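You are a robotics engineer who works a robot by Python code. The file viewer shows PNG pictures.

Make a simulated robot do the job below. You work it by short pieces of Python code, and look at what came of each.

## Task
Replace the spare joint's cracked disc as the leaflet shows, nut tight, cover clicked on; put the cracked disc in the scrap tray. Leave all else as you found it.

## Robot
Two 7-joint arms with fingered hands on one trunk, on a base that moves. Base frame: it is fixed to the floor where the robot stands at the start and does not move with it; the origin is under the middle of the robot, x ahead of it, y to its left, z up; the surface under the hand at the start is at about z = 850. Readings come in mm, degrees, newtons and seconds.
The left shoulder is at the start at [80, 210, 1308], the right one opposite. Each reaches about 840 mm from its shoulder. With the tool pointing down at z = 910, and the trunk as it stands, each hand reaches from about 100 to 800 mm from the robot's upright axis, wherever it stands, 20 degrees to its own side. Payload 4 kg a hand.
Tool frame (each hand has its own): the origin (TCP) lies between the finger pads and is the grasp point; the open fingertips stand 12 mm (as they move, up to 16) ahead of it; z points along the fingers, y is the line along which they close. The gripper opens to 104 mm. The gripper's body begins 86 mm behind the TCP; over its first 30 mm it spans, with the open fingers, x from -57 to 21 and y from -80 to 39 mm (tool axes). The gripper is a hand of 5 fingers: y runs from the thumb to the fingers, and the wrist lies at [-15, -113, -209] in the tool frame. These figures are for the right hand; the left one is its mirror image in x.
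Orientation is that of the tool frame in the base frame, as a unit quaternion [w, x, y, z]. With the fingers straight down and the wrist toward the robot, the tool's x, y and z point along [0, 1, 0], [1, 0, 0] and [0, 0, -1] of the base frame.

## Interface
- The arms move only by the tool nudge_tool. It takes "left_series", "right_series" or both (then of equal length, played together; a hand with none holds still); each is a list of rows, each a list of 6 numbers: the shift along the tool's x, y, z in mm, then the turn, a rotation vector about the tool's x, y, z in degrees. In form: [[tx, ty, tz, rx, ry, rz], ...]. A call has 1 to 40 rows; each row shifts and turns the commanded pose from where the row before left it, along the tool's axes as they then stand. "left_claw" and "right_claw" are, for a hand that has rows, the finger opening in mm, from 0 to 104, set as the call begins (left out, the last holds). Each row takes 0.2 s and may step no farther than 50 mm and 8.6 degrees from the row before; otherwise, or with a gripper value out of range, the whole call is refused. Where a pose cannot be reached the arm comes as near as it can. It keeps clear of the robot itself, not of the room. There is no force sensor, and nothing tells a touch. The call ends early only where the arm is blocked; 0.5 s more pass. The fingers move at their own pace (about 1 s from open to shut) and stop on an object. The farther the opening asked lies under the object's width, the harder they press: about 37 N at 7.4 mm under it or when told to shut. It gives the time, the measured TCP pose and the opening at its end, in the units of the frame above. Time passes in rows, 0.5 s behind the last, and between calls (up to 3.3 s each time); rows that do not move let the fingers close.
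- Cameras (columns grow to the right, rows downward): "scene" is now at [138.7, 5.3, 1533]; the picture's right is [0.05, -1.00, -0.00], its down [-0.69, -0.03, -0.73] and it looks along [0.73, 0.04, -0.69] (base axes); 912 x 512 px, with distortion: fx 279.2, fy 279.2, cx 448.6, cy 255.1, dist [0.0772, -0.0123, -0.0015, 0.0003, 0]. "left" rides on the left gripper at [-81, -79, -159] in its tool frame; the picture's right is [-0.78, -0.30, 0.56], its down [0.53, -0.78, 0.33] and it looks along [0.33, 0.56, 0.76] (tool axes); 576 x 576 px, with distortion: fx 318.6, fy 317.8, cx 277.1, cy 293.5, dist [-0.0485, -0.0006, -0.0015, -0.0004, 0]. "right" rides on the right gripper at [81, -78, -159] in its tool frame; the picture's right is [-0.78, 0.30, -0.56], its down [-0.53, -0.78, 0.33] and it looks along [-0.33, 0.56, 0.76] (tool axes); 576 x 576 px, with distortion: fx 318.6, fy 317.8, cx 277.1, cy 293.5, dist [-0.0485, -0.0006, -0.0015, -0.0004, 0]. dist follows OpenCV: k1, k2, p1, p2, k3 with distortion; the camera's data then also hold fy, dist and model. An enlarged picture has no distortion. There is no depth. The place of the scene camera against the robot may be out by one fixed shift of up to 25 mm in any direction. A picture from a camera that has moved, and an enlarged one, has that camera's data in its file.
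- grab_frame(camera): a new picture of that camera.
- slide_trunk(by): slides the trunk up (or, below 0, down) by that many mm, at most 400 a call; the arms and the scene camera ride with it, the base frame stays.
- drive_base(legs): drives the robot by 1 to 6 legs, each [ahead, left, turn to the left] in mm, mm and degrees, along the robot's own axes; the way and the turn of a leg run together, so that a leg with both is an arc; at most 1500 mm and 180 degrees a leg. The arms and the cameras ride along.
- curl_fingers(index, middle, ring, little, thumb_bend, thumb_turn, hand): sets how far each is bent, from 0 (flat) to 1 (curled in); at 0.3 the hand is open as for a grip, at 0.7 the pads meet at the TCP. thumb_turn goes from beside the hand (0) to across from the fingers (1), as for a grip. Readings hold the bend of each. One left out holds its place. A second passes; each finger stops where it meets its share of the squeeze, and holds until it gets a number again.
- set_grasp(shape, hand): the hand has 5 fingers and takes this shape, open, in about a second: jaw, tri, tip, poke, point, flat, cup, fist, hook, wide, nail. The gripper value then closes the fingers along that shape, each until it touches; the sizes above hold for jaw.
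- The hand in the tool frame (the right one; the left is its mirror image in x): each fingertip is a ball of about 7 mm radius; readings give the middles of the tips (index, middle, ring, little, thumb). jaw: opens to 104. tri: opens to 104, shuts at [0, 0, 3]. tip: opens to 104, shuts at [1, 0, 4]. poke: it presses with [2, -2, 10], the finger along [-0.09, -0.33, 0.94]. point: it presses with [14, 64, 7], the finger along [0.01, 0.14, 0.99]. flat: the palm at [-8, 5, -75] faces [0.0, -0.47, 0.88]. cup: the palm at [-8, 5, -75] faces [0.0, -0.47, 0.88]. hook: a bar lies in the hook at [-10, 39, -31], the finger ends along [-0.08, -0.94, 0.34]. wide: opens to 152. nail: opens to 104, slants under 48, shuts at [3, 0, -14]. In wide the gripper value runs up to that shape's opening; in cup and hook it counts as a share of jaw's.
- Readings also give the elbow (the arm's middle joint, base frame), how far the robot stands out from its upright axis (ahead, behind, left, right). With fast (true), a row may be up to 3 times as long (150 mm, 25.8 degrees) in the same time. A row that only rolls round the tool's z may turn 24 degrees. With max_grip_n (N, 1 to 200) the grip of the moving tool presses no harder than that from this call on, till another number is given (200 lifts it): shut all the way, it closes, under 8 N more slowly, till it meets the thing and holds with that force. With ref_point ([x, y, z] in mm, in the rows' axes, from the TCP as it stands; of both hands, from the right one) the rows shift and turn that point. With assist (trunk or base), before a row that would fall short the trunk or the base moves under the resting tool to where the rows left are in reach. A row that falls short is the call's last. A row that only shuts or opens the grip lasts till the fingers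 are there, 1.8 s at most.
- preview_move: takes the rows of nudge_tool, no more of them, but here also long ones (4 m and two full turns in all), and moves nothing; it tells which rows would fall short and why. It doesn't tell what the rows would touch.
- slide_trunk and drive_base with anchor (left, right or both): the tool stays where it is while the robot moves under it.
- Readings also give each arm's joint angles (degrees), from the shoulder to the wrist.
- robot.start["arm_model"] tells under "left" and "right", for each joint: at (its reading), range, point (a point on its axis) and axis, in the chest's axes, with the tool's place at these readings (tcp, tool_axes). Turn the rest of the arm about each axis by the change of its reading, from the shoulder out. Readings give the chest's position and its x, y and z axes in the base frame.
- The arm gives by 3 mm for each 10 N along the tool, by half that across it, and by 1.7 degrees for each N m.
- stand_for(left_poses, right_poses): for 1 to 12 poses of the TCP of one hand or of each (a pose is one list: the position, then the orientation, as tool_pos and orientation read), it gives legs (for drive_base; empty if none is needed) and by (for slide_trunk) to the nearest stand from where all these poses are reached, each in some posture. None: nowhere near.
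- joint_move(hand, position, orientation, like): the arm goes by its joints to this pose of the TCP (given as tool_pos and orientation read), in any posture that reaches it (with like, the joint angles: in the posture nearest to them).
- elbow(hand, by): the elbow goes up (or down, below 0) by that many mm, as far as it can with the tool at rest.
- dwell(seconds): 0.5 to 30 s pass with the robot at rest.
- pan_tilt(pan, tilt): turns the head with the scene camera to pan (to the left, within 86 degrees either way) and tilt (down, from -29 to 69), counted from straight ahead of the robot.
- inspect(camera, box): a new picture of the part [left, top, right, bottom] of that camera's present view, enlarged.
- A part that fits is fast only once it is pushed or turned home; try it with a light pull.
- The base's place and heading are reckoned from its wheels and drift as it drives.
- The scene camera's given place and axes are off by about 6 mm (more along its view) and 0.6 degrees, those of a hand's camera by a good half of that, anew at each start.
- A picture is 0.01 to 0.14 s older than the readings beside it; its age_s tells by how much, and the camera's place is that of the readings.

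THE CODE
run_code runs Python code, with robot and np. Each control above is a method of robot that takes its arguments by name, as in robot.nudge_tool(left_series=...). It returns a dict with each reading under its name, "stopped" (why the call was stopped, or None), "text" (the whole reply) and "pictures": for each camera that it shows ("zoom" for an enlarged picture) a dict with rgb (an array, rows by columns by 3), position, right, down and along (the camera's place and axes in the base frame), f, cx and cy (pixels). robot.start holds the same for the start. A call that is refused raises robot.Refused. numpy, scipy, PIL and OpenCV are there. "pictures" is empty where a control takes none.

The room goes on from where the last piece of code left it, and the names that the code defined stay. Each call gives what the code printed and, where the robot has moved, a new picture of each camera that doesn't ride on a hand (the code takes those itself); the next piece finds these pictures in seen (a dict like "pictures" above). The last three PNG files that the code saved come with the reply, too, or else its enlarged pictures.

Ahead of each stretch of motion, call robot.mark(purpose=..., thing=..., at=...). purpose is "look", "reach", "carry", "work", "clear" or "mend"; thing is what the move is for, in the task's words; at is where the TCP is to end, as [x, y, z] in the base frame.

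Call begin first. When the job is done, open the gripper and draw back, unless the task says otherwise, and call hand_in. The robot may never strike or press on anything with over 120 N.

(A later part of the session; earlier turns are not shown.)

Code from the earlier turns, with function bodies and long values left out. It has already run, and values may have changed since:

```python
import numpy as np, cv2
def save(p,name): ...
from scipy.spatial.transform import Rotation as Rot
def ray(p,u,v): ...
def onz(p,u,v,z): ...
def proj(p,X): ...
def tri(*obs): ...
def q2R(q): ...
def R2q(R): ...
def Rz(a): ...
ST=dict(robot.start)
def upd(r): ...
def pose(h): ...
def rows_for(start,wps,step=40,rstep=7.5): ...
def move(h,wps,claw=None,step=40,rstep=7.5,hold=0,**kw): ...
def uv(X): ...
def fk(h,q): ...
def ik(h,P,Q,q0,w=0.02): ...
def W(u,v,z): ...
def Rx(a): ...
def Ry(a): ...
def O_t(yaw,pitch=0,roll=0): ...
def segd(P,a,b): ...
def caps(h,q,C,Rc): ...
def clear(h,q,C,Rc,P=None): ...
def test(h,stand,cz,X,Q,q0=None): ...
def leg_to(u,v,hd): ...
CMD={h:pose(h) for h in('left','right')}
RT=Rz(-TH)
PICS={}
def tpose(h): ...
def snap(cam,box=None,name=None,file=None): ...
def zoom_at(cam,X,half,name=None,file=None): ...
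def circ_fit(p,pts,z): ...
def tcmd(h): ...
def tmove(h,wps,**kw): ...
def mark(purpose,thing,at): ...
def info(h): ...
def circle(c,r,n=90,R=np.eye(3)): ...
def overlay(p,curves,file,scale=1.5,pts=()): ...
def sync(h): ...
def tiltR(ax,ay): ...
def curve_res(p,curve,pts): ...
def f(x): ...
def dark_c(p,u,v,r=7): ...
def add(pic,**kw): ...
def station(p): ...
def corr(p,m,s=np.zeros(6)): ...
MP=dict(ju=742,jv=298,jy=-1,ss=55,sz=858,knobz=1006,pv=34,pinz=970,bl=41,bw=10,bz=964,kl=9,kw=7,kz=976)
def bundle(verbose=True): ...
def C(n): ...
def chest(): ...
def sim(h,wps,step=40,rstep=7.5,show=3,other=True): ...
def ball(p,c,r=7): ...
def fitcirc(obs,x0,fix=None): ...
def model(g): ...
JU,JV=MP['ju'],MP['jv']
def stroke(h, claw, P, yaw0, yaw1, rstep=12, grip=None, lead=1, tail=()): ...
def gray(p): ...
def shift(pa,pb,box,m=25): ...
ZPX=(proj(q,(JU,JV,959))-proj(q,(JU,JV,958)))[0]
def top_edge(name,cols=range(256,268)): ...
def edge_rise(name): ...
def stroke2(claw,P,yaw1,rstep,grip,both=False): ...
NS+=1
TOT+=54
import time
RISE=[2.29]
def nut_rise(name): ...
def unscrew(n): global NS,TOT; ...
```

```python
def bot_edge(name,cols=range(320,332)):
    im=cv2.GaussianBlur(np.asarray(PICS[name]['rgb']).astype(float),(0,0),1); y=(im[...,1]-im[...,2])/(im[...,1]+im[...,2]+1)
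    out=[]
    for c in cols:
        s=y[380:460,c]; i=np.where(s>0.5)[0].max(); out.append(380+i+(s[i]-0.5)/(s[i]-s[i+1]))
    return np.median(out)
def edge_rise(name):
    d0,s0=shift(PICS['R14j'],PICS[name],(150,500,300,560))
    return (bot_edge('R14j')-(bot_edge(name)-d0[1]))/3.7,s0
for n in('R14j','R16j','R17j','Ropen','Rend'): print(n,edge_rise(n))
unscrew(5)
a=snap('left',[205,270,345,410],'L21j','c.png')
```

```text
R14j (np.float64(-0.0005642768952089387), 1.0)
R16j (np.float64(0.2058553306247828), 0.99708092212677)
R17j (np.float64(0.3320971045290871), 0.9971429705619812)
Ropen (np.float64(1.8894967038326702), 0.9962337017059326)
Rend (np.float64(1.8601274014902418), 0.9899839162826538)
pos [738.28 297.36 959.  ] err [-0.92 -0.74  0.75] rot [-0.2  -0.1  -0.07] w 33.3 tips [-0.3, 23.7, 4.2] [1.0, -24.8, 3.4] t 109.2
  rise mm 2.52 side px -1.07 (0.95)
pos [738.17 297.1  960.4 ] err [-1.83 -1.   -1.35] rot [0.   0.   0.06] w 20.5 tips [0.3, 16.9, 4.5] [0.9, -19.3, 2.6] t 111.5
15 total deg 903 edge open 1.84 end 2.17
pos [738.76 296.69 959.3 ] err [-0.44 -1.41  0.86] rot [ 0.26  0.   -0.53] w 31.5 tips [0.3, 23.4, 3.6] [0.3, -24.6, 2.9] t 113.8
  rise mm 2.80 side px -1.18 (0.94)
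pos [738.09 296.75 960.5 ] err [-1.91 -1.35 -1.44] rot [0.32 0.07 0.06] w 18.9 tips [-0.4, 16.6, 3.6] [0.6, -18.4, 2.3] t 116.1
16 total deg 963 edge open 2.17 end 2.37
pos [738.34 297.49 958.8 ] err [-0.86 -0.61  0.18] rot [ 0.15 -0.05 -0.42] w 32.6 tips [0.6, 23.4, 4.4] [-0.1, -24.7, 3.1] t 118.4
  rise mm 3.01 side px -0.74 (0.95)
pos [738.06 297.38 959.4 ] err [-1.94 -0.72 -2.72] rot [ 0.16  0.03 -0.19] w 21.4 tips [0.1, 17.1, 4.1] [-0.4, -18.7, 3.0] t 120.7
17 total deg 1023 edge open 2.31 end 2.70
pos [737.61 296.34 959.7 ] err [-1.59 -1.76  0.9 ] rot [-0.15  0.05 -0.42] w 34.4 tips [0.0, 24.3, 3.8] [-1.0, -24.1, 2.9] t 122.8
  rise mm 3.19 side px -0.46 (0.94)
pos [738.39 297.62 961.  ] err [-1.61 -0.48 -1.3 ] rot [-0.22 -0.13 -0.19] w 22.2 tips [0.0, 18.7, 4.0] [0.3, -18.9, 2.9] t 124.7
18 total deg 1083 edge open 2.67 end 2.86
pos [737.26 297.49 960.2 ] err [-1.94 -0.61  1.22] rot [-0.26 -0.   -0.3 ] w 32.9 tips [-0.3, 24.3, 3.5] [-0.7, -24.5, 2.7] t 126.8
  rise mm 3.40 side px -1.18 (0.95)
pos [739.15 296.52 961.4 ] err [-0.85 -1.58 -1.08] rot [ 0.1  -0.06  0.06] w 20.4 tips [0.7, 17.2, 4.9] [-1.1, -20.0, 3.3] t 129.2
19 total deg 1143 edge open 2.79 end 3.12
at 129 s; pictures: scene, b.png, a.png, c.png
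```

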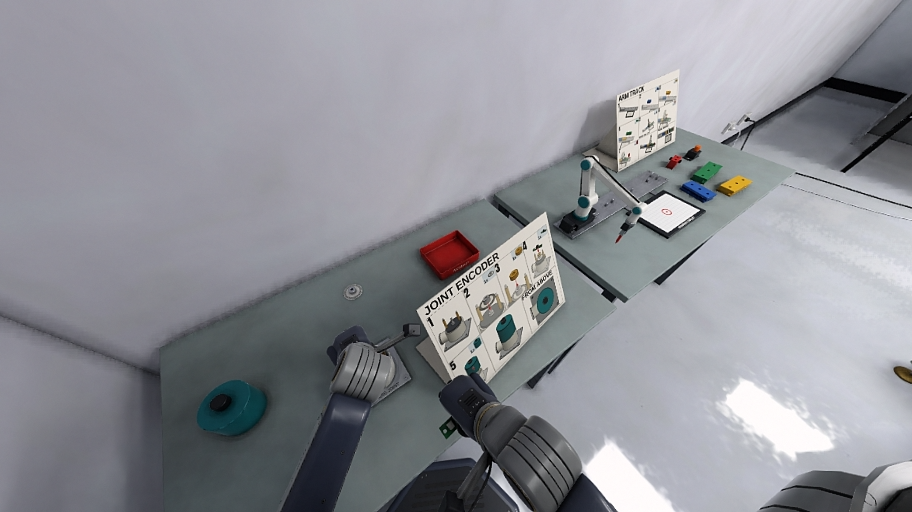

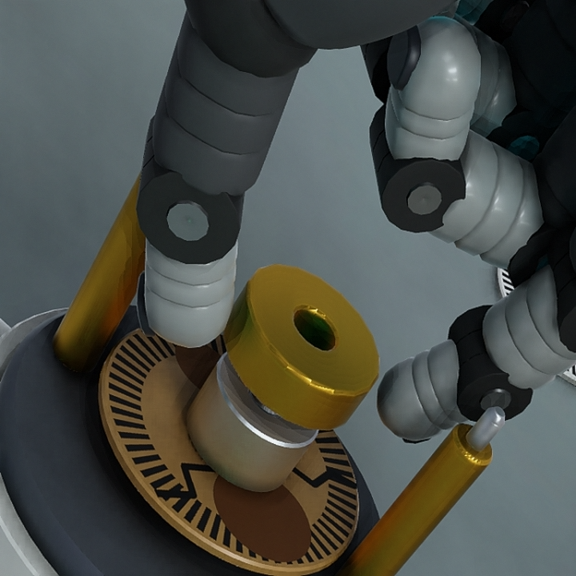

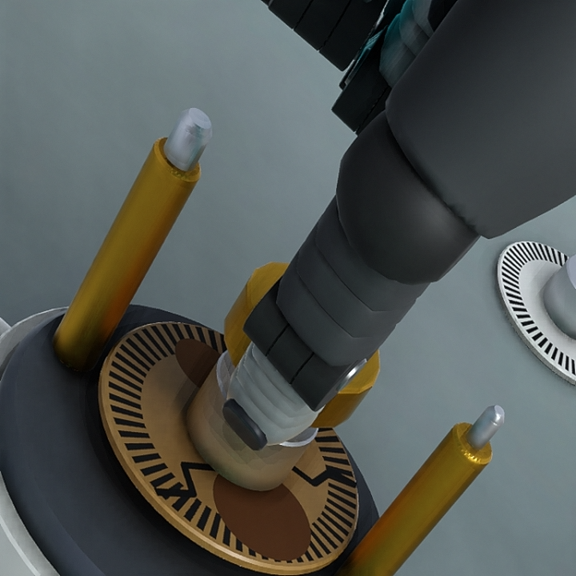

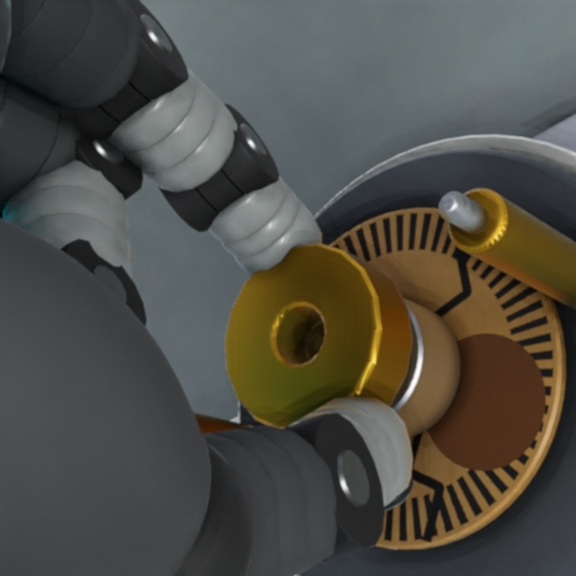

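```python
Cc,Rc=chest(); oc=caps('right',np.array(ST['right_joint angles']),Cc,Rc)
print(O_t(0,0,-22)@np.array([0,0,-100.]))
for lam in (-20,-25):
  q=np.array(ST['left_joint angles'])
  for yaw in (0,-25,-48,-25,0,20,35,48):
    q,e=ik('left',Rc.T@(np.array([739,297.6,960])-Cc),Rc.T@O_t(yaw,0,lam),q)
    mc=caps('left',q,Cc,Rc); d=min((round(segd(np.linspace(a,b,12),a2,b2)-r1-r2),k1,k2) for k1,(a,b,r1) in mc.items() for k2,(a2,b2,r2) in oc.items())
    c=clear('left',q,Cc,Rc)
    print(lam,yaw,np.round(q),round(e,1),d,{k:c[k] for k in('cam','hand','wrist')},np.round(mc['elbow'][0]))
```

```text
[ 0.   37.46 92.72]
-20 0 [  5. -20. -13. 115. -14. -55.  46.] 0.0 (91, 'cam', 'fing') {'cam': 77, 'hand': 132, 'wrist': 163} [ 401.  578. 1101.]
-20 -25 [  5. -15.   1. 112.  19. -60.   2.] 0.0 (111, 'cam', 'fing') {'cam': 110, 'hand': 140, 'wrist': 187} [ 414.  569. 1094.]
-20 -48 [  7.  -6.   7. 105.  35. -76. -26.] 0.0 (138, 'elbow', 'cam') {'cam': 137, 'hand': 141, 'wrist': 204} [ 453.  545. 1082.]
-20 -25 [  9. -15.  -2. 112.  19. -60.   1.] 0.0 (111, 'cam', 'fing') {'cam': 110, 'hand': 140, 'wrist': 187} [ 412.  563. 1094.]
-20 0 [ 15. -21. -19. 115. -14. -54.  42.] 0.0 (91, 'cam', 'fing') {'cam': 77, 'hand': 132, 'wrist': 162} [ 389.  564. 1101.]
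-20 20 [ 17. -19. -33. 112. -38. -65.  75.] 0.0 (72, 'wrist', 'fing') {'cam': 50, 'hand': 115, 'wrist': 137} [ 403.  558. 1095.]
-20 35 [ 17. -13. -42. 108. -46. -79.  95.] 0.0 (42, 'wrist', 'fing') {'cam': 32, 'hand': 97, 'wrist': 115} [ 436.  550. 1085.]
-20 48 [ 15.  -5. -48. 103. -45. -94. 111.] 0.0 (22, 'wrist', 'fing') {'cam': 22, 'hand': 77, 'wrist': 93} [ 483.  539. 1079.]
-25 0 [  5. -22.  -9. 115.  -7. -49.  43.] 0.0 (101, 'cam', 'fing') {'cam': 91, 'hand': 140, 'wrist': 176} [ 389.  584. 1106.]
-25 -25 [  4. -16.   5. 111.  27. -60.  -1.] 0.0 (125, 'cam', 'fing') {'cam': 122, 'hand': 147, 'wrist': 200} [ 412.  570. 1095.]
-25 -48 [  6.  -4.  11. 102.  40. -79. -27.] 0.0 (136, 'elbow', 'cam') {'cam': 145, 'hand': 147, 'wrist': 216} [ 458.  542. 1081.]
-25 -25 [  8. -15.   2. 111.  27. -60.  -2.] 0.0 (125, 'cam', 'fing') {'cam': 122, 'hand': 147, 'wrist': 200} [ 409.  564. 1094.]
-25 0 [ 18. -23. -18. 115.  -6. -49.  36.] 0.0 (101, 'cam', 'fing') {'cam': 91, 'hand': 140, 'wrist': 174} [ 372.  560. 1107.]
-25 20 [ 27. -25. -35. 113. -36. -53.  71.] 0.0 (71, 'fore', 'cam') {'cam': 65, 'hand': 124, 'wrist': 149} [ 365.  543. 1108.]
-25 35 [ 32. -23. -48. 109. -51. -66.  93.] 0.0 (45, 'wrist', 'fing') {'cam': 46, 'hand': 106, 'wrist': 126} [ 381.  532. 1099.]
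-25 48 [ 39. -18. -62. 104. -56. -80. 108.] 0.0 (18, 'wrist', 'fing') {'cam': 32, 'hand': 86, 'wrist': 103} [ 411.  520. 1088.]
at 129 s; pictures: none, as the robot has not moved
```

```python
PC=np.array([0,-0.4,3.5]); LAM=-22
def swing(claw,P0,P1,y0,y1,l0,l1,rstep,grip=None,lead=1,verbose=True):
    n=int(np.ceil(max(abs(y1-y0),1e-3)/rstep)); w=[]
    for i in range(1,n+1):
        t=i/n; R=O_t(y0+(y1-y0)*t,0,l0+(l1-l0)*t); P=np.array(P0)*(1-t)+np.array(P1)*t-R@PC
        w.append((RT.T@P,RT.T@R))
    rows,end=rows_for(CMD['left'],w,50,25); rows=[[0]*6]*lead+rows
    a=dict(left_series=rows,left_claw=claw)
    if max(np.linalg.norm(r[3:]) for r in rows)>8.5 and max(np.linalg.norm(r[3:5]) for r in rows)>1e-3: a['fast']=True
    if grip: a['max_grip_n']=grip
    r=upd(robot.nudge_tool(**a)); p,R=pose('left')
    if r['stopped']: print('STOPPED',r['stopped']); CMD['left']=(p,R)
    else: CMD['left']=end
    if verbose: print('pinch',RT@(p+R@PC),'err',RT@(p-end[0]),'rot',RT@np.degrees(Rot.from_matrix(R@end[1].T).as_rotvec()),'w',ST['left_width'],ST['left_fingertips'][0],ST['left_fingertips'][4],'t',ST['time_s'])
    return r
def pinch_cmd():
    p,R=tcmd('left'); return p+R@PC
AX=np.array([739.8,298.2])
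zc=953.0+3.6
swing(33,pinch_cmd(),[*AX,zc],2,-45,0,LAM,7.5); info('left')
snap('right',[200,70,300,170],'Ropen','b.png'); RISE.append(nut_rise('Ropen'))
a=snap('left',[205,270,345,410],'L22j','c.png')
a=zoom_at('scene',(JU,JV,955),24,None,'a.png')
```

```text
pinch [737.8  299.5  956.95] err [-2.    1.28  0.35] rot [ 0.16 -0.03 -0.39] w 32.0 [-0.6, 22.2, 4.7] [0.1, -24.8, 3.0] t 132.1
q [9.9, -6.9, 5.7, 106.0, 36.1, -75.9, -24.9] elbow [ 441.67  520.33 1082.7 ] chest [431.8, 217.5, 1378.0] 
 tips [[-0.6, 22.2, 4.7], [9.1, -4.0, -47.8], [25.9, -6.2, -55.8], [35.5, -7.8, -62.1], [0.1, -24.8, 3.0]] bend [0.57, 0.93, 0.95, 0.96, 0.58, 1.0]
  rise mm 3.50 side px -0.15 (0.83)
at 132 s; pictures: scene, b.png, c.png, a.png
```

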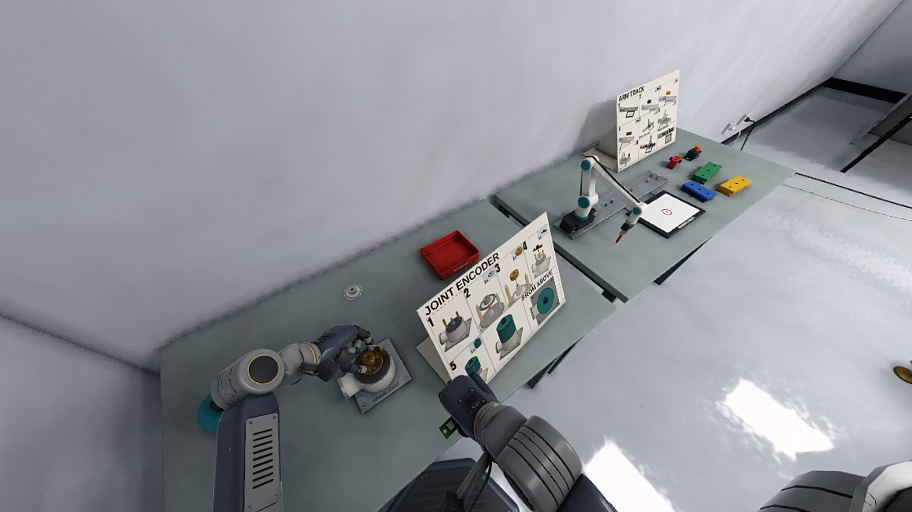

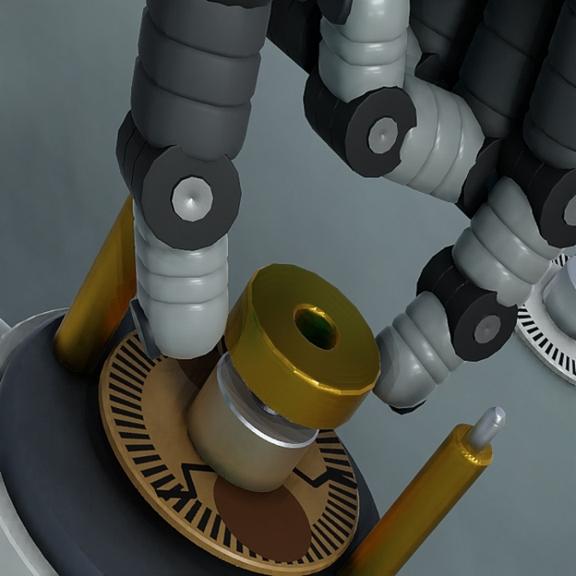

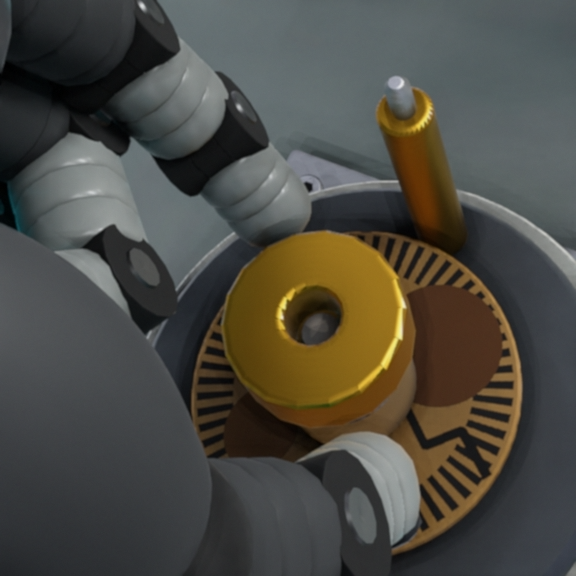

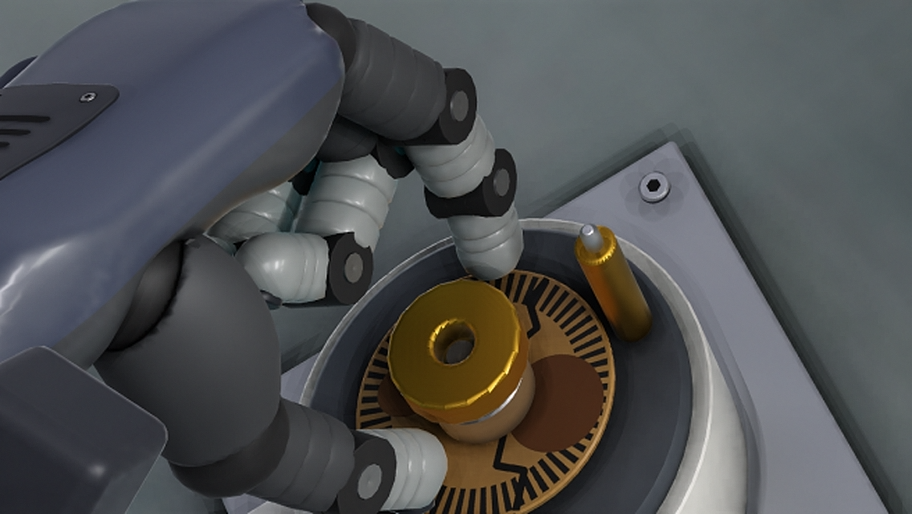

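```python
sc=zoom_at('scene',(JU,JV,955),24,'S22j')
X,e=tri((C('L22j'),144,267),(C('S22j'),353,266),(C('Ropen'),383,133)); p,R=tpose('left'); print('middle DIP',X,e,'tool',R.T@(X-p))
X2,e=tri((C('L22j'),359,516),(C('S22j'),370,481),(C('Ropen'),192,197)); print('thumb IP',X2,e,'tool',R.T@(X2-p))
X3,e=tri((C('L22j'),240,107),(C('S22j'),503,184),(C('Ropen'),486,328)); print('index DIP',X3,e,'tool',R.T@(X3-p))
t_mid=R.T@(X-p); t_th=R.T@(X2-p); t_ix=R.T@(X3-p)
pl=model(MP)['pinL']; pr=model(MP)['pinR']
POST=np.array([[*q[:2],z] for q in(pl,pr) for z in np.arange(940,976,1.)]); PR=np.where(POST[:,2]>967.6,2.7,4.0)
def fing_clear(yaw,lam,zc):
    R=O_t(yaw,0,lam); p=np.array([JU,JV,zc])-R@PC; T=lambda t:p+R@np.array(t,float)
    def d(a,b,r):
        a,b=T(a),T(b); t=np.clip((POST-a)@(b-a)/((b-a)@(b-a)),0,1); return round(float((np.linalg.norm(POST-(a+t[:,None]*(b-a)),axis=1)-PR).min()-r),1)
    return dict(thumb=min(d((0,-24,3),(0,t_th[1],t_th[2]),8),d((-3,t_th[1],t_th[2]),(3,t_th[1],t_th[2]),10),d((0,t_th[1],t_th[2]),(0,t_th[1]-12,t_th[2]-25),10)),
      index=min(d((0,23,4),(0,t_ix[1],t_ix[2]),7),d((-3,t_ix[1],t_ix[2]),(3,t_ix[1],t_ix[2]),8),d((0,t_ix[1],t_ix[2]),(0,t_ix[1]+8,t_ix[2]-22),8)),
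      mid=d((t_mid[0]+3,t_mid[1],t_mid[2]),(t_mid[0]+12,t_mid[1],t_mid[2]),8),ring=d((21,t_mid[1]-3,t_mid[2]-7),(31,t_mid[1]-3,t_mid[2]-7),8),little=d((33,t_mid[1]-5,t_mid[2]-15),(43,t_mid[1]-5,t_mid[2]-15),8))
for zc_ in (956.5,953):
    for yaw in (-45,-30,-10,10,30,38): print(zc_,yaw,fing_clear(yaw,-22,zc_))
print('old',fing_clear(-58,0,953))
```

```text
middle DIP [753.86 307.42 988.55] [0.68, 0.17, 0.52] tool [  4.     5.19 -32.16]
thumb IP [716.38 323.3  978.26] [0.79, 0.45, 0.49] tool [ -6.55 -32.43 -16.77]
index DIP [761.13 274.23 971.77] [0.96, 0.7, 0.37] tool [-6.6  33.95 -9.88]
956.5 -45 {'thumb': 3.7, 'index': 13.3, 'mid': 20.0, 'ring': 20.6, 'little': 27.7}
956.5 -30 {'thumb': 11.9, 'index': 19.4, 'mid': 13.0, 'ring': 13.2, 'little': 20.0}
956.5 -10 {'thumb': 22.1, 'index': 27.0, 'mid': 4.2, 'ring': 4.4, 'little': 12.7}
956.5 10 {'thumb': 25.7, 'index': 25.8, 'mid': -0.6, 'ring': 2.9, 'little': 12.9}
956.5 30 {'thumb': 18.0, 'index': 15.2, 'mid': 4.0, 'ring': 10.2, 'little': 20.3}
956.5 38 {'thumb': 14.7, 'index': 10.7, 'mid': 7.4, 'ring': 14.0, 'little': 24.4}
953 -45 {'thumb': 2.8, 'index': 13.3, 'mid': 19.1, 'ring': 19.3, 'little': 26.4}
953 -30 {'thumb': 11.1, 'index': 19.4, 'mid': 12.0, 'ring': 11.4, 'little': 18.3}
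953 -10 {'thumb': 21.6, 'index': 27.0, 'mid': 2.5, 'ring': 1.8, 'little': 10.5}
953 10 {'thumb': 25.7, 'index': 25.8, 'mid': -3.4, 'ring': -0.2, 'little': 10.7}
953 30 {'thumb': 18.0, 'index': 15.2, 'mid': 2.3, 'ring': 8.2, 'little': 18.7}
953 38 {'thumb': 14.7, 'index': 10.7, 'mid': 6.0, 'ring': 12.3, 'little': 22.9}
old {'thumb': 3.1, 'index': 4.6, 'mid': 26.1, 'ring': 26.7, 'little': 32.6}
at 132 s; pictures: 233_zoom.png
```

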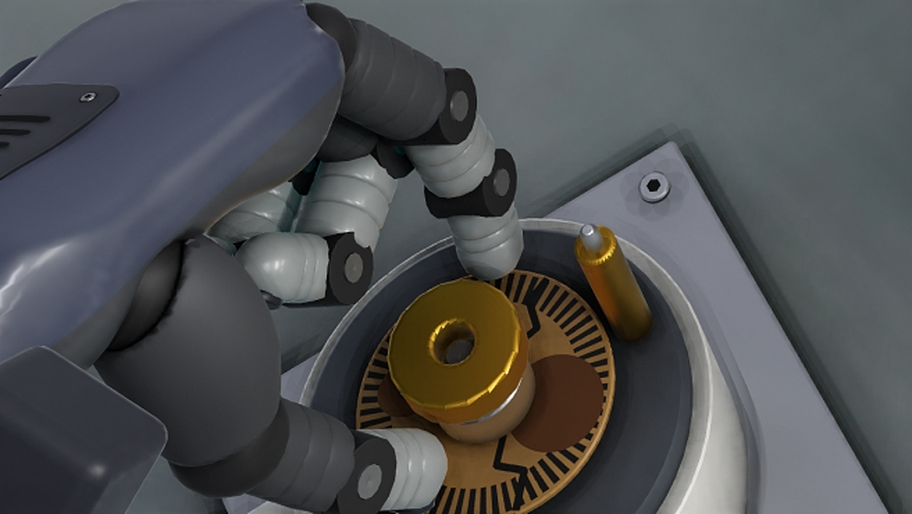

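```python
swing(0,[*AX,zc],[*AX,zc+3],-45,36,LAM,LAM,8.2,grip=12); NS+=1; TOT+=81; info('left')
snap('right',[200,70,300,170],'Rend','b.png')
snap('right',None,None,'a.png')
a=snap('left',[205,270,345,410],'L23j','c.png')
```

```text
pinch [737.66 296.29 959.06] err [-2.13 -1.91 -0.55] rot [-0.05  0.07 -0.35] w 20.6 [0.7, 17.5, 3.7] [1.1, -17.4, 2.8] t 134.9
q [24.9, -17.7, -46.3, 109.5, -48.9, -74.5, 94.6] elbow [ 394.1   527.74 1097.6 ] chest [431.2, 217.3, 1378.0] 
 tips [[0.7, 17.5, 3.7], [8.1, -3.3, -58.6], [25.4, -5.2, -65.1], [36.9, -5.1, -69.4], [1.1, -17.4, 2.8]] bend [0.61, 1.0, 1.0, 1.0, 0.62, 1.0]
at 135 s; pictures: scene, b.png, a.png, c.png
```

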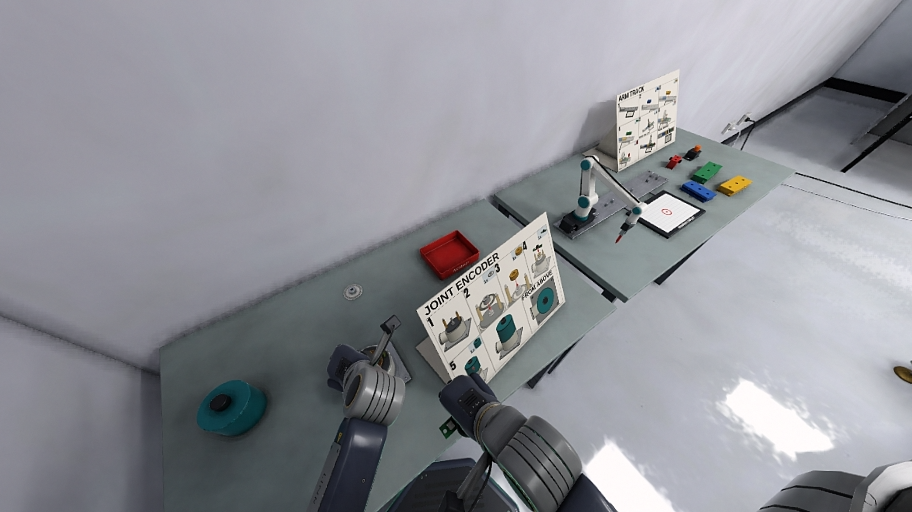

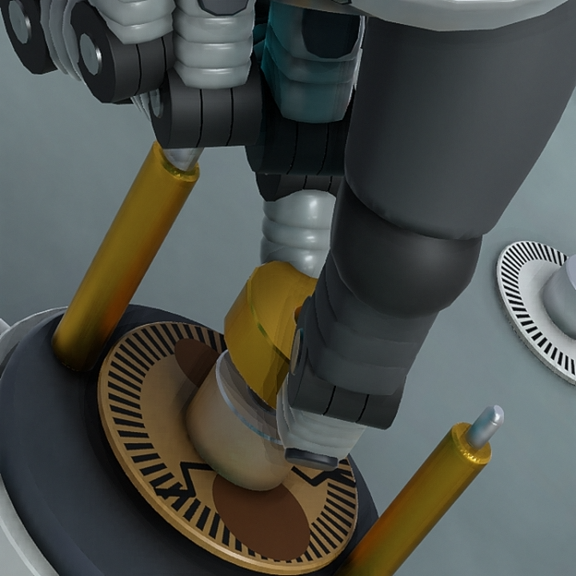

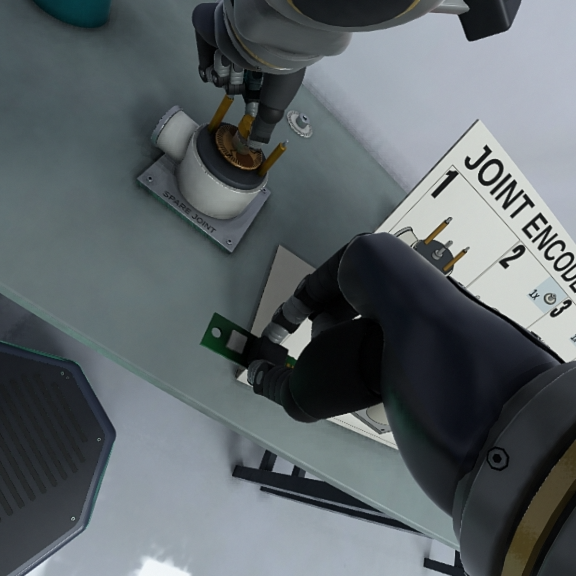

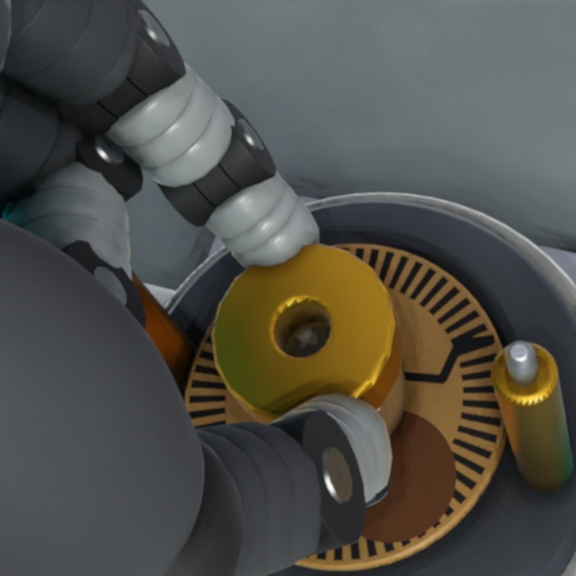

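```python
def swing(claw,P0,P1,y0,y1,l0,l1,rstep,grip=None,lead=1,arc=0,verbose=True):
    n=int(np.ceil(max(abs(y1-y0),1e-3)/rstep)); w=[]
    for i in range(1,n+1):
        t=i/n; R=O_t(y0+(y1-y0)*t,0,l0+(l1-l0)*t); P=np.array(P0)*(1-t)+np.array(P1)*t-R@PC+[0,0,arc*np.sin(np.pi*t**0.75)]
        w.append((RT.T@P,RT.T@R))
    rows,end=rows_for(CMD['left'],w,50,25); rows=[[0]*6]*lead+rows
    a=dict(left_series=rows,left_claw=claw)
    if max(np.linalg.norm(r[3:]) for r in rows)>8.5 and max(np.linalg.norm(r[3:5]) for r in rows)>1e-3: a['fast']=True
    if grip: a['max_grip_n']=grip
    r=upd(robot.nudge_tool(**a)); p,R=pose('left')
    if r['stopped']: print('STOPPED',r['stopped']); CMD['left']=(p,R)
    else: CMD['left']=end
    if verbose: print('pinch',RT@(p+R@PC),'err',RT@(p-end[0]),'rot',RT@np.degrees(Rot.from_matrix(R@end[1].T).as_rotvec()),'w',ST['left_width'],ST['left_fingertips'][0],ST['left_fingertips'][4],'t',ST['time_s'])
    return r
def top_rise(name):
    d0,s0=shift(PICS['R14j'],PICS[name],(150,500,280,560))
    return (top_edge('R14j',range(262,274))-(top_edge(name,range(262,274))-d0[1]))/3.7
print(top_rise('Ropen'),top_rise('Rend'))
YAW=36
def unscrew(n):
    global NS,TOT,YAW
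    for i in range(n):
        zc=953.0+RISE[-1]+0.25
        swing(33,pinch_cmd(),[740.3,297.7,zc],YAW,-45,LAM,LAM,14.5,arc=3.5)
        snap('right',[200,70,300,170],'Ropen','b.png'); RISE.append(nut_rise('Ropen')); e0=top_rise('Ropen')
        swing(0,[740.3,297.7,zc],[740.5,299,zc+3.3],-45,40,LAM,LAM,12.2,grip=12); NS+=1; TOT+=85; YAW=40
        snap('right',[200,70,300,170],'Rend','a.png'); e=top_rise('Rend'); print(NS,'total deg',TOT,'top open %.2f end %.2f'%(e0,e))
        if e>e0+0.8: print('free?'); return True
        if len(RISE)>2 and RISE[-1]-RISE[-3]<0.15: print('stalled'); return True
    return False
unscrew(3)
a=snap('left',[205,270,345,410],'L21j','c.png')
```

```text
3.5136676855951174 4.018018538170269
pinch [741.23 295.98 958.16] err [ 0.93 -1.7   1.41] rot [-0.33 -0.05 -0.18] w 31.2 [1.0, 22.6, 3.8] [0.2, -23.8, 3.9] t 137.6
  rise mm 3.74 side px 1.44 (0.83)
pinch [736.99 298.51 959.05] err [-3.5  -0.5  -0.99] rot [ 0.15  0.14 -0.25] w 20.5 [0.7, 17.4, 4.4] [2.0, -18.0, 3.0] t 140.2
21 total deg 1309 top open 2.09 end 1.66
pinch [739.94 297.33 958.55] err [-0.35 -0.38  1.57] rot [ 0.01  0.01 -0.37] w 31.6 [0.3, 22.5, 4.5] [0.3, -23.8, 2.4] t 142.9
  rise mm 3.84 side px 0.00 (0.84)
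pinch [738.25 297.48 960.16] err [-2.24 -1.51 -0.13] rot [-0.23  0.12 -0.2 ] w 20.3 [-0.8, 17.3, 4.0] [1.4, -17.5, 3.0] t 145.3
22 total deg 1394 top open 2.27 end 1.89
pinch [739.26 296.3  958.06] err [-1.02 -1.4   0.97] rot [-0.13  0.18 -0.49] w 32.0 [-0.3, 23.0, 4.4] [-0.2, -23.5, 3.6] t 148.1
  rise mm 4.12 side px 1.67 (0.85)
pinch [738.73 297.35 960.66] err [-1.75 -1.64  0.27] rot [-0.1   0.09 -0.27] w 19.5 [-1.2, 16.9, 3.5] [1.6, -17.8, 2.9] t 150.9
23 total deg 1479 top open 1.86 end 2.21
at 151 s; pictures: scene, b.png, a.png, c.png
```

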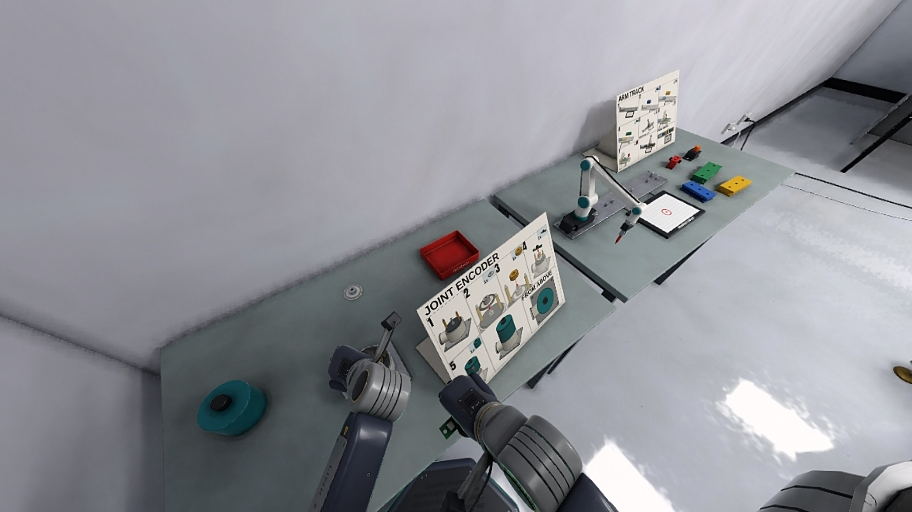

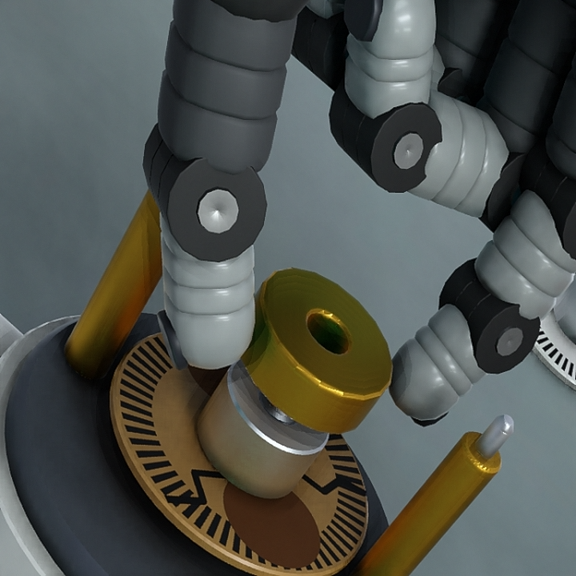

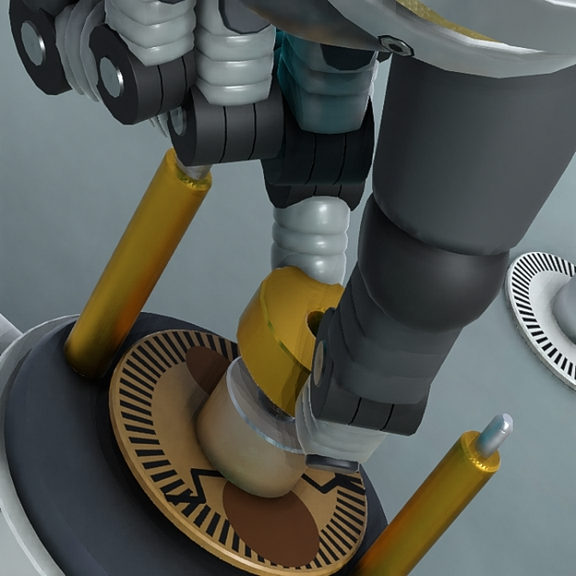

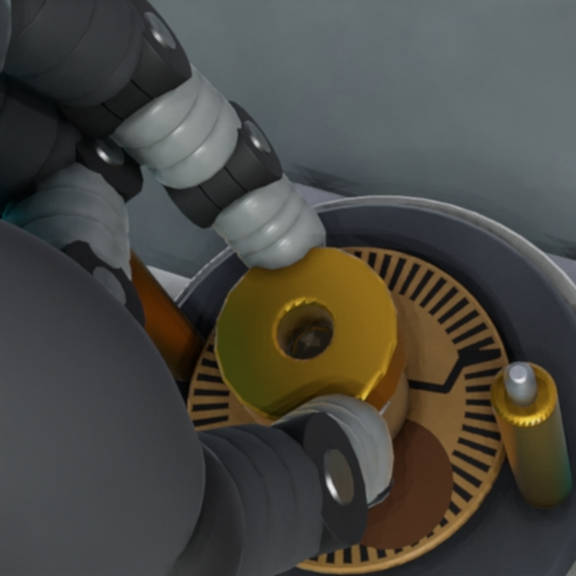

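```python
print(tpose('right'),PICS['R14j']['hand']['right']); info('right'); print(ST['robot x, y, heading'],ST['chest axes'])
for n in ('R14j','Rend'): print(n,PICS[n]['position'],proj(C(n),model(MP)['pinR']),proj(C(n),(1004.7,249.7,852)))
S=snap('scene',name='S24'); print(S['position'],shift(PICS['S3'],S,(420,228,480,280),8),shift(PICS['S3'],S,(470,230,550,330),8))
a=snap('right',[150,250,330,430],'R24b','c.png'); print(shift(PICS['R20b'],PICS['R24b'],(235,245,320,330)))
Cc,Rc=chest(); oc=caps('right',np.array(ST['right_joint angles']),Cc,Rc); mc=caps('left',np.array(ST['left_joint angles']),Cc,Rc)
print(sorted((round(segd(np.linspace(a,b,12),a2,b2)-r1-r2),k1,k2) for k1,(a,b,r1) in mc.items() for k2,(a2,b2,r2) in oc.items())[:4])
c=snap('scene',[300,300,560,512],None,'a.png')
```

```text
(array([ 519.02,  204.63, 1000.2 ]), array([[-0.06,  1.  , -0.  ],
       [ 1.  ,  0.06, -0.  ],
       [-0.  , -0.  , -1.  ]])) (array([519.76, 206.  , 999.5 ]), array([[-0.05,  1.  , -0.  ],
       [ 1.  ,  0.05, -0.  ],
       [-0.  , -0.  , -1.  ]]))
q [-20.8, -29.8, -19.6, 130.7, -11.6, -65.4, 2.6] elbow [ 120.47  161.06 1128.7 ] chest [430.7, 216.8, 1377.4] 
 tips [[1.7, 12.0, 4.2], [-7.9, -1.9, -59.1], [-24.9, -3.7, -65.7], [-37.0, -5.6, -70.3], [0.3, -13.2, 2.8]] bend [0.65, 1.0, 1.0, 1.0, 0.66, 1.0]
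[433.2, 217.0, -51.7] [[0.6192, -0.7853, -0.0008], [0.7853, 0.6192, 0.0002], [0.0004, -0.0007, 1.0]]
R14j [ 439.43  283.69 1159.1 ] [[499.43 412.15]] [[569.3  317.39]]
Rend [ 438.51  282.46 1159.8 ] [[506.8  421.78]] [[579.55 330.08]]
[ 425.93  289.53 1591.7 ] (array([-0.02,  0.07]), 0.9992672204971313) (array([-0.09,  0.06]), 0.9985820651054382)
(array([2.99, 0.21]), 0.9881548285484314)
[(37, 'wrist', 'fing'), (39, 'wrist', 'hand'), (50, 'fore', 'cam'), (55, 'fore', 'fing')]
at 151 s; pictures: c.png, a.png
```

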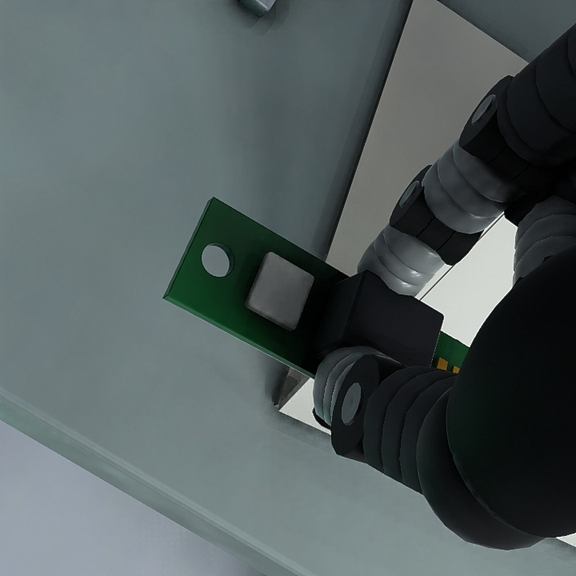

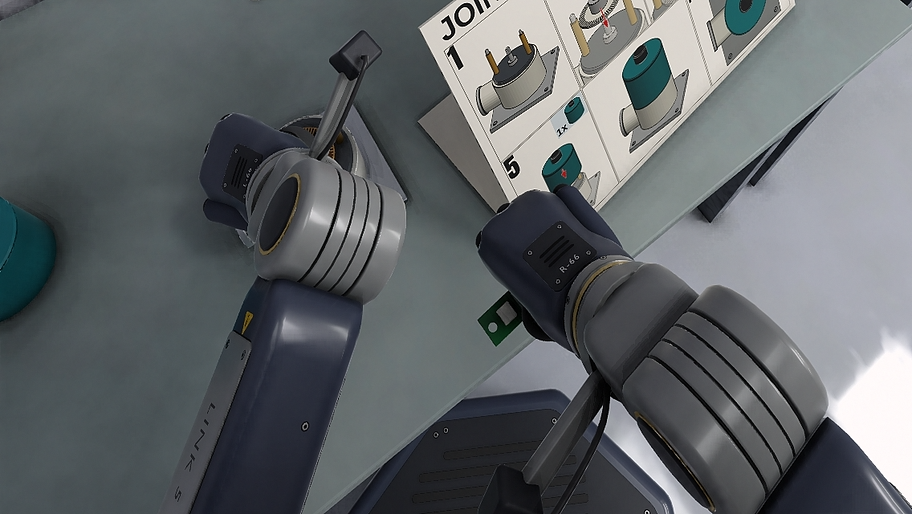

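```python
def top_y(name):
    d0,s0=shift(PICS['R14j'],PICS[name],(150,490,280,545))
    im=np.asarray(PICS[name]['rgb']).astype(float); y=cv2.GaussianBlur(im[...,0]-im[...,2],(0,0),1); out=[]
    for c in range(255,320):
        s=y[205:320,c]; i=np.argmax(s>22)
        if i>0: out.append(205+i-1+(22-s[i-1])/(s[i]-s[i-1]))
    return np.sort(out)[:8].mean()-d0[1]
TOP0=top_y('R14j')
def top_rise(name): return (TOP0-top_y(name))/4.3
def nut_rise(name):
    d,s=shift(PICS['R14j'],PICS[name],(278,312,338,372),m=60); d0,s0=shift(PICS['R14j'],PICS[name],(150,490,280,545))
    dd=d-d0; z=dd@ZPX/(ZPX@ZPX); print('  rise mm %.2f side px %.2f (%.2f)'%(z,(ZPX[0]*dd[1]-ZPX[1]*dd[0])/np.linalg.norm(ZPX),s)); return z
print(top_rise('Ropen'),top_rise('Rend'),nut_rise('Ropen'))
unscrew(4)
a=snap('left',[205,270,345,410],'L21j','c.png')
```

```text
rise mm 4.10 side px 1.62 (0.85)
3.664185515153341 3.9956308131469367 4.102590832665769
pinch [739.15 295.52 958.26] err [-1.14 -2.2   0.89] rot [-0.01  0.13 -0.73] w 32.0 [-0.3, 23.8, 4.6] [0.6, -25.6, 3.1] t 153.6
  rise mm 4.44 side px 0.76 (0.84)
pinch [737.58 298.64 962.25] err [-2.9  -0.37  1.59] rot [ 0.2   0.24 -0.36] w 20.2 [0.1, 16.0, 4.5] [-2.1, -19.4, 2.6] t 156.4
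24 total deg 1564 top open 4.02 end 7.82
free?
at 156 s; pictures: scene, b.png, a.png, c.png
```

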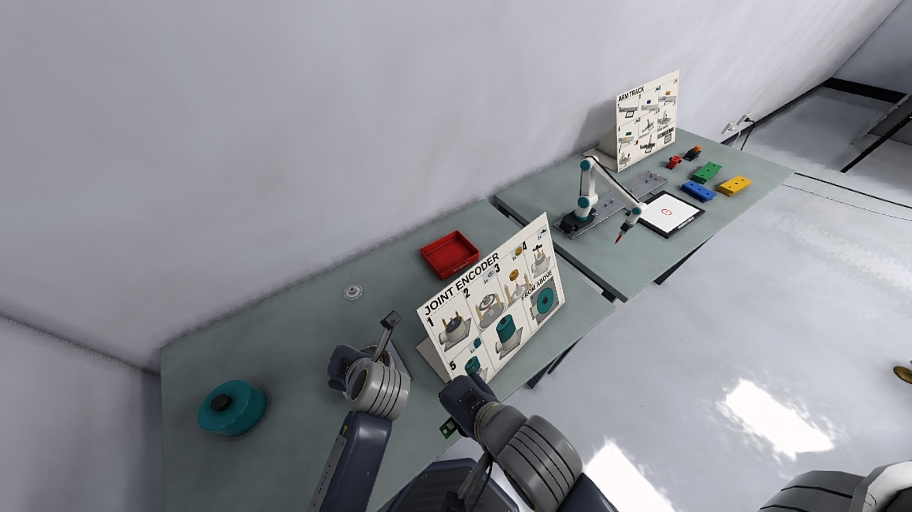

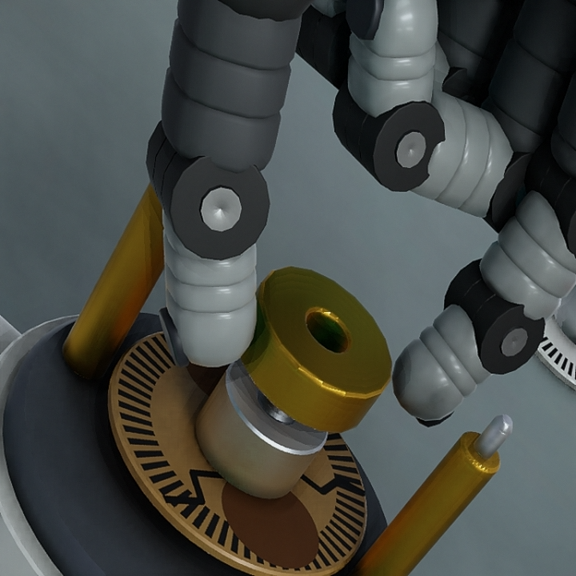

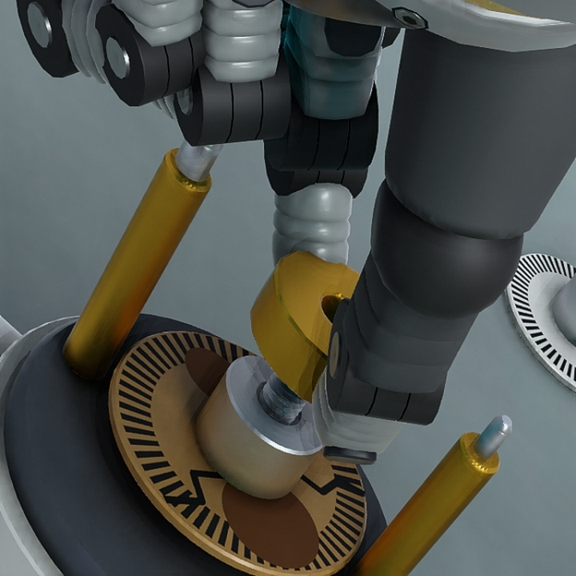

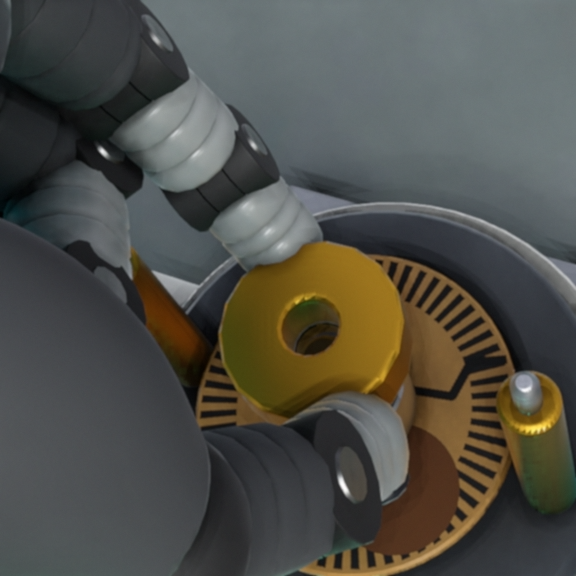

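```python
def PW(P,R): return np.array(P,float)-R@PC
mark('carry','nut',(800,425,860))
p0=pinch_cmd(); R40=O_t(40,0,LAM); Rn=O_t(-20,0,LAM)
r=tmove('left',[(PW(p0+[0,0,10],R40),R40,5),(PW(p0+[0,0,36],R40),R40,13),(PW((770,375,985),O_t(10,0,LAM)),O_t(10,0,LAM),25),(PW((800,425,920),Rn),Rn,25),(PW((800,425,872),Rn),Rn,20)],max_grip_n=8,rstep=8.3); info('left')
a=snap('left',[205,270,345,410],'L25n','a.png')
b=snap('right',[200,70,300,170],'R25j','b.png')
c=zoom_at('scene',(JU,JV,945),24,'S25j','c.png')
```

```text
left pos [799.77 425.92 877.1 ] err [-1.06 -0.17  1.85] rot [ 0.07  0.37 -0.36] w 19.7 t 160.4
q [19.6, -9.0, 18.7, 91.2, 41.5, -61.8, -33.6] elbow [ 428.29  506.32 1083.3 ] chest [430.3, 216.8, 1377.8] 
 tips [[-0.1, 16.6, 3.2], [8.3, -1.8, -58.2], [25.2, -4.0, -65.8], [36.9, -6.0, -70.4], [-0.3, -19.2, 2.3]] bend [0.62, 1.0, 1.0, 1.0, 0.61, 1.0]
at 160 s; pictures: scene, a.png, b.png, c.png
```

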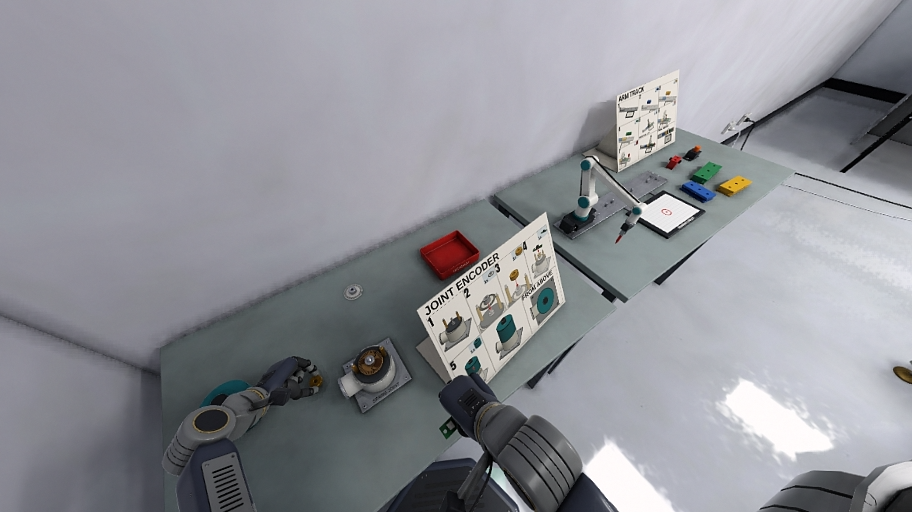

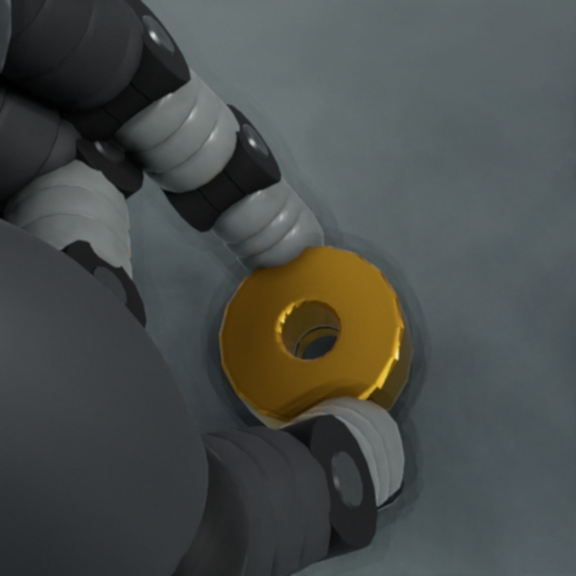

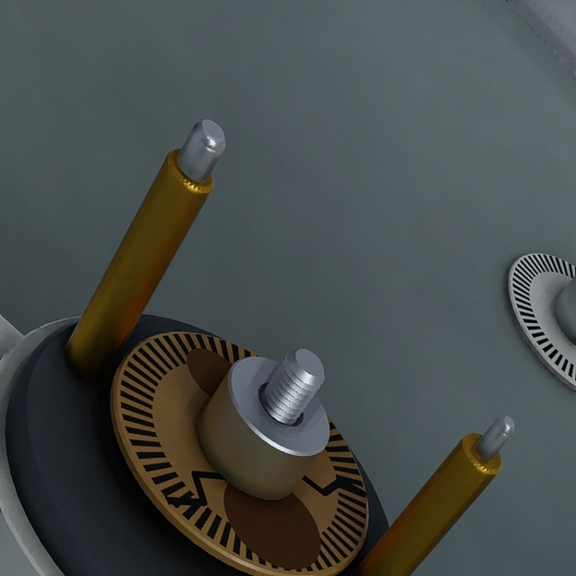

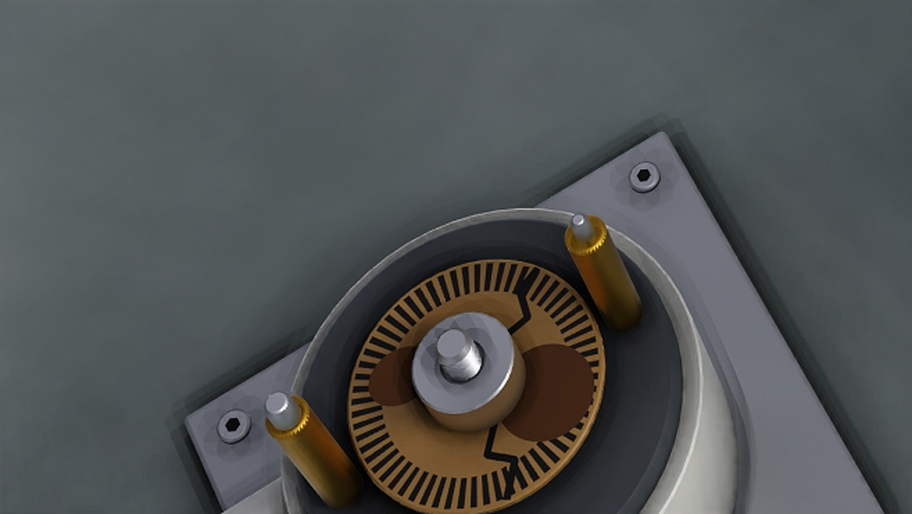

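```python
r=tmove('left',[(PW((800,425,862),Rn),Rn,10),(PW((800,425,856.5),Rn),Rn,3)]); info('left')
a=snap('left',[205,270,345,410],'L26n','a.png'); print(shift(PICS['L25n'],a,(270,290,350,370)))
c=zoom_at('scene',(800,425,858),20,'S26n','c.png')
b=zoom_at('right',(800,425,858),40,'R26n','b.png')
```

```text
left pos [800.84 423.23 862.8 ] err [ 0.01 -2.87  3.05] rot [ 0.07  0.21 -0.33] w 19.6 t 161.4
q [19.5, -8.8, 18.6, 88.4, 42.4, -59.6, -35.5] elbow [ 431.14  510.25 1084.  ] chest [429.9, 217.1, 1377.9] 
 tips [[-0.2, 16.1, 4.8], [8.3, -1.8, -58.2], [25.2, -4.0, -65.8], [36.9, -6.0, -70.4], [-0.3, -19.2, 2.3]] bend [0.62, 1.0, 1.0, 1.0, 0.61, 1.0]
(array([-1.3 , -0.85]), 0.9477701187133789)
at 161 s; pictures: scene, a.png, c.png, b.png
```

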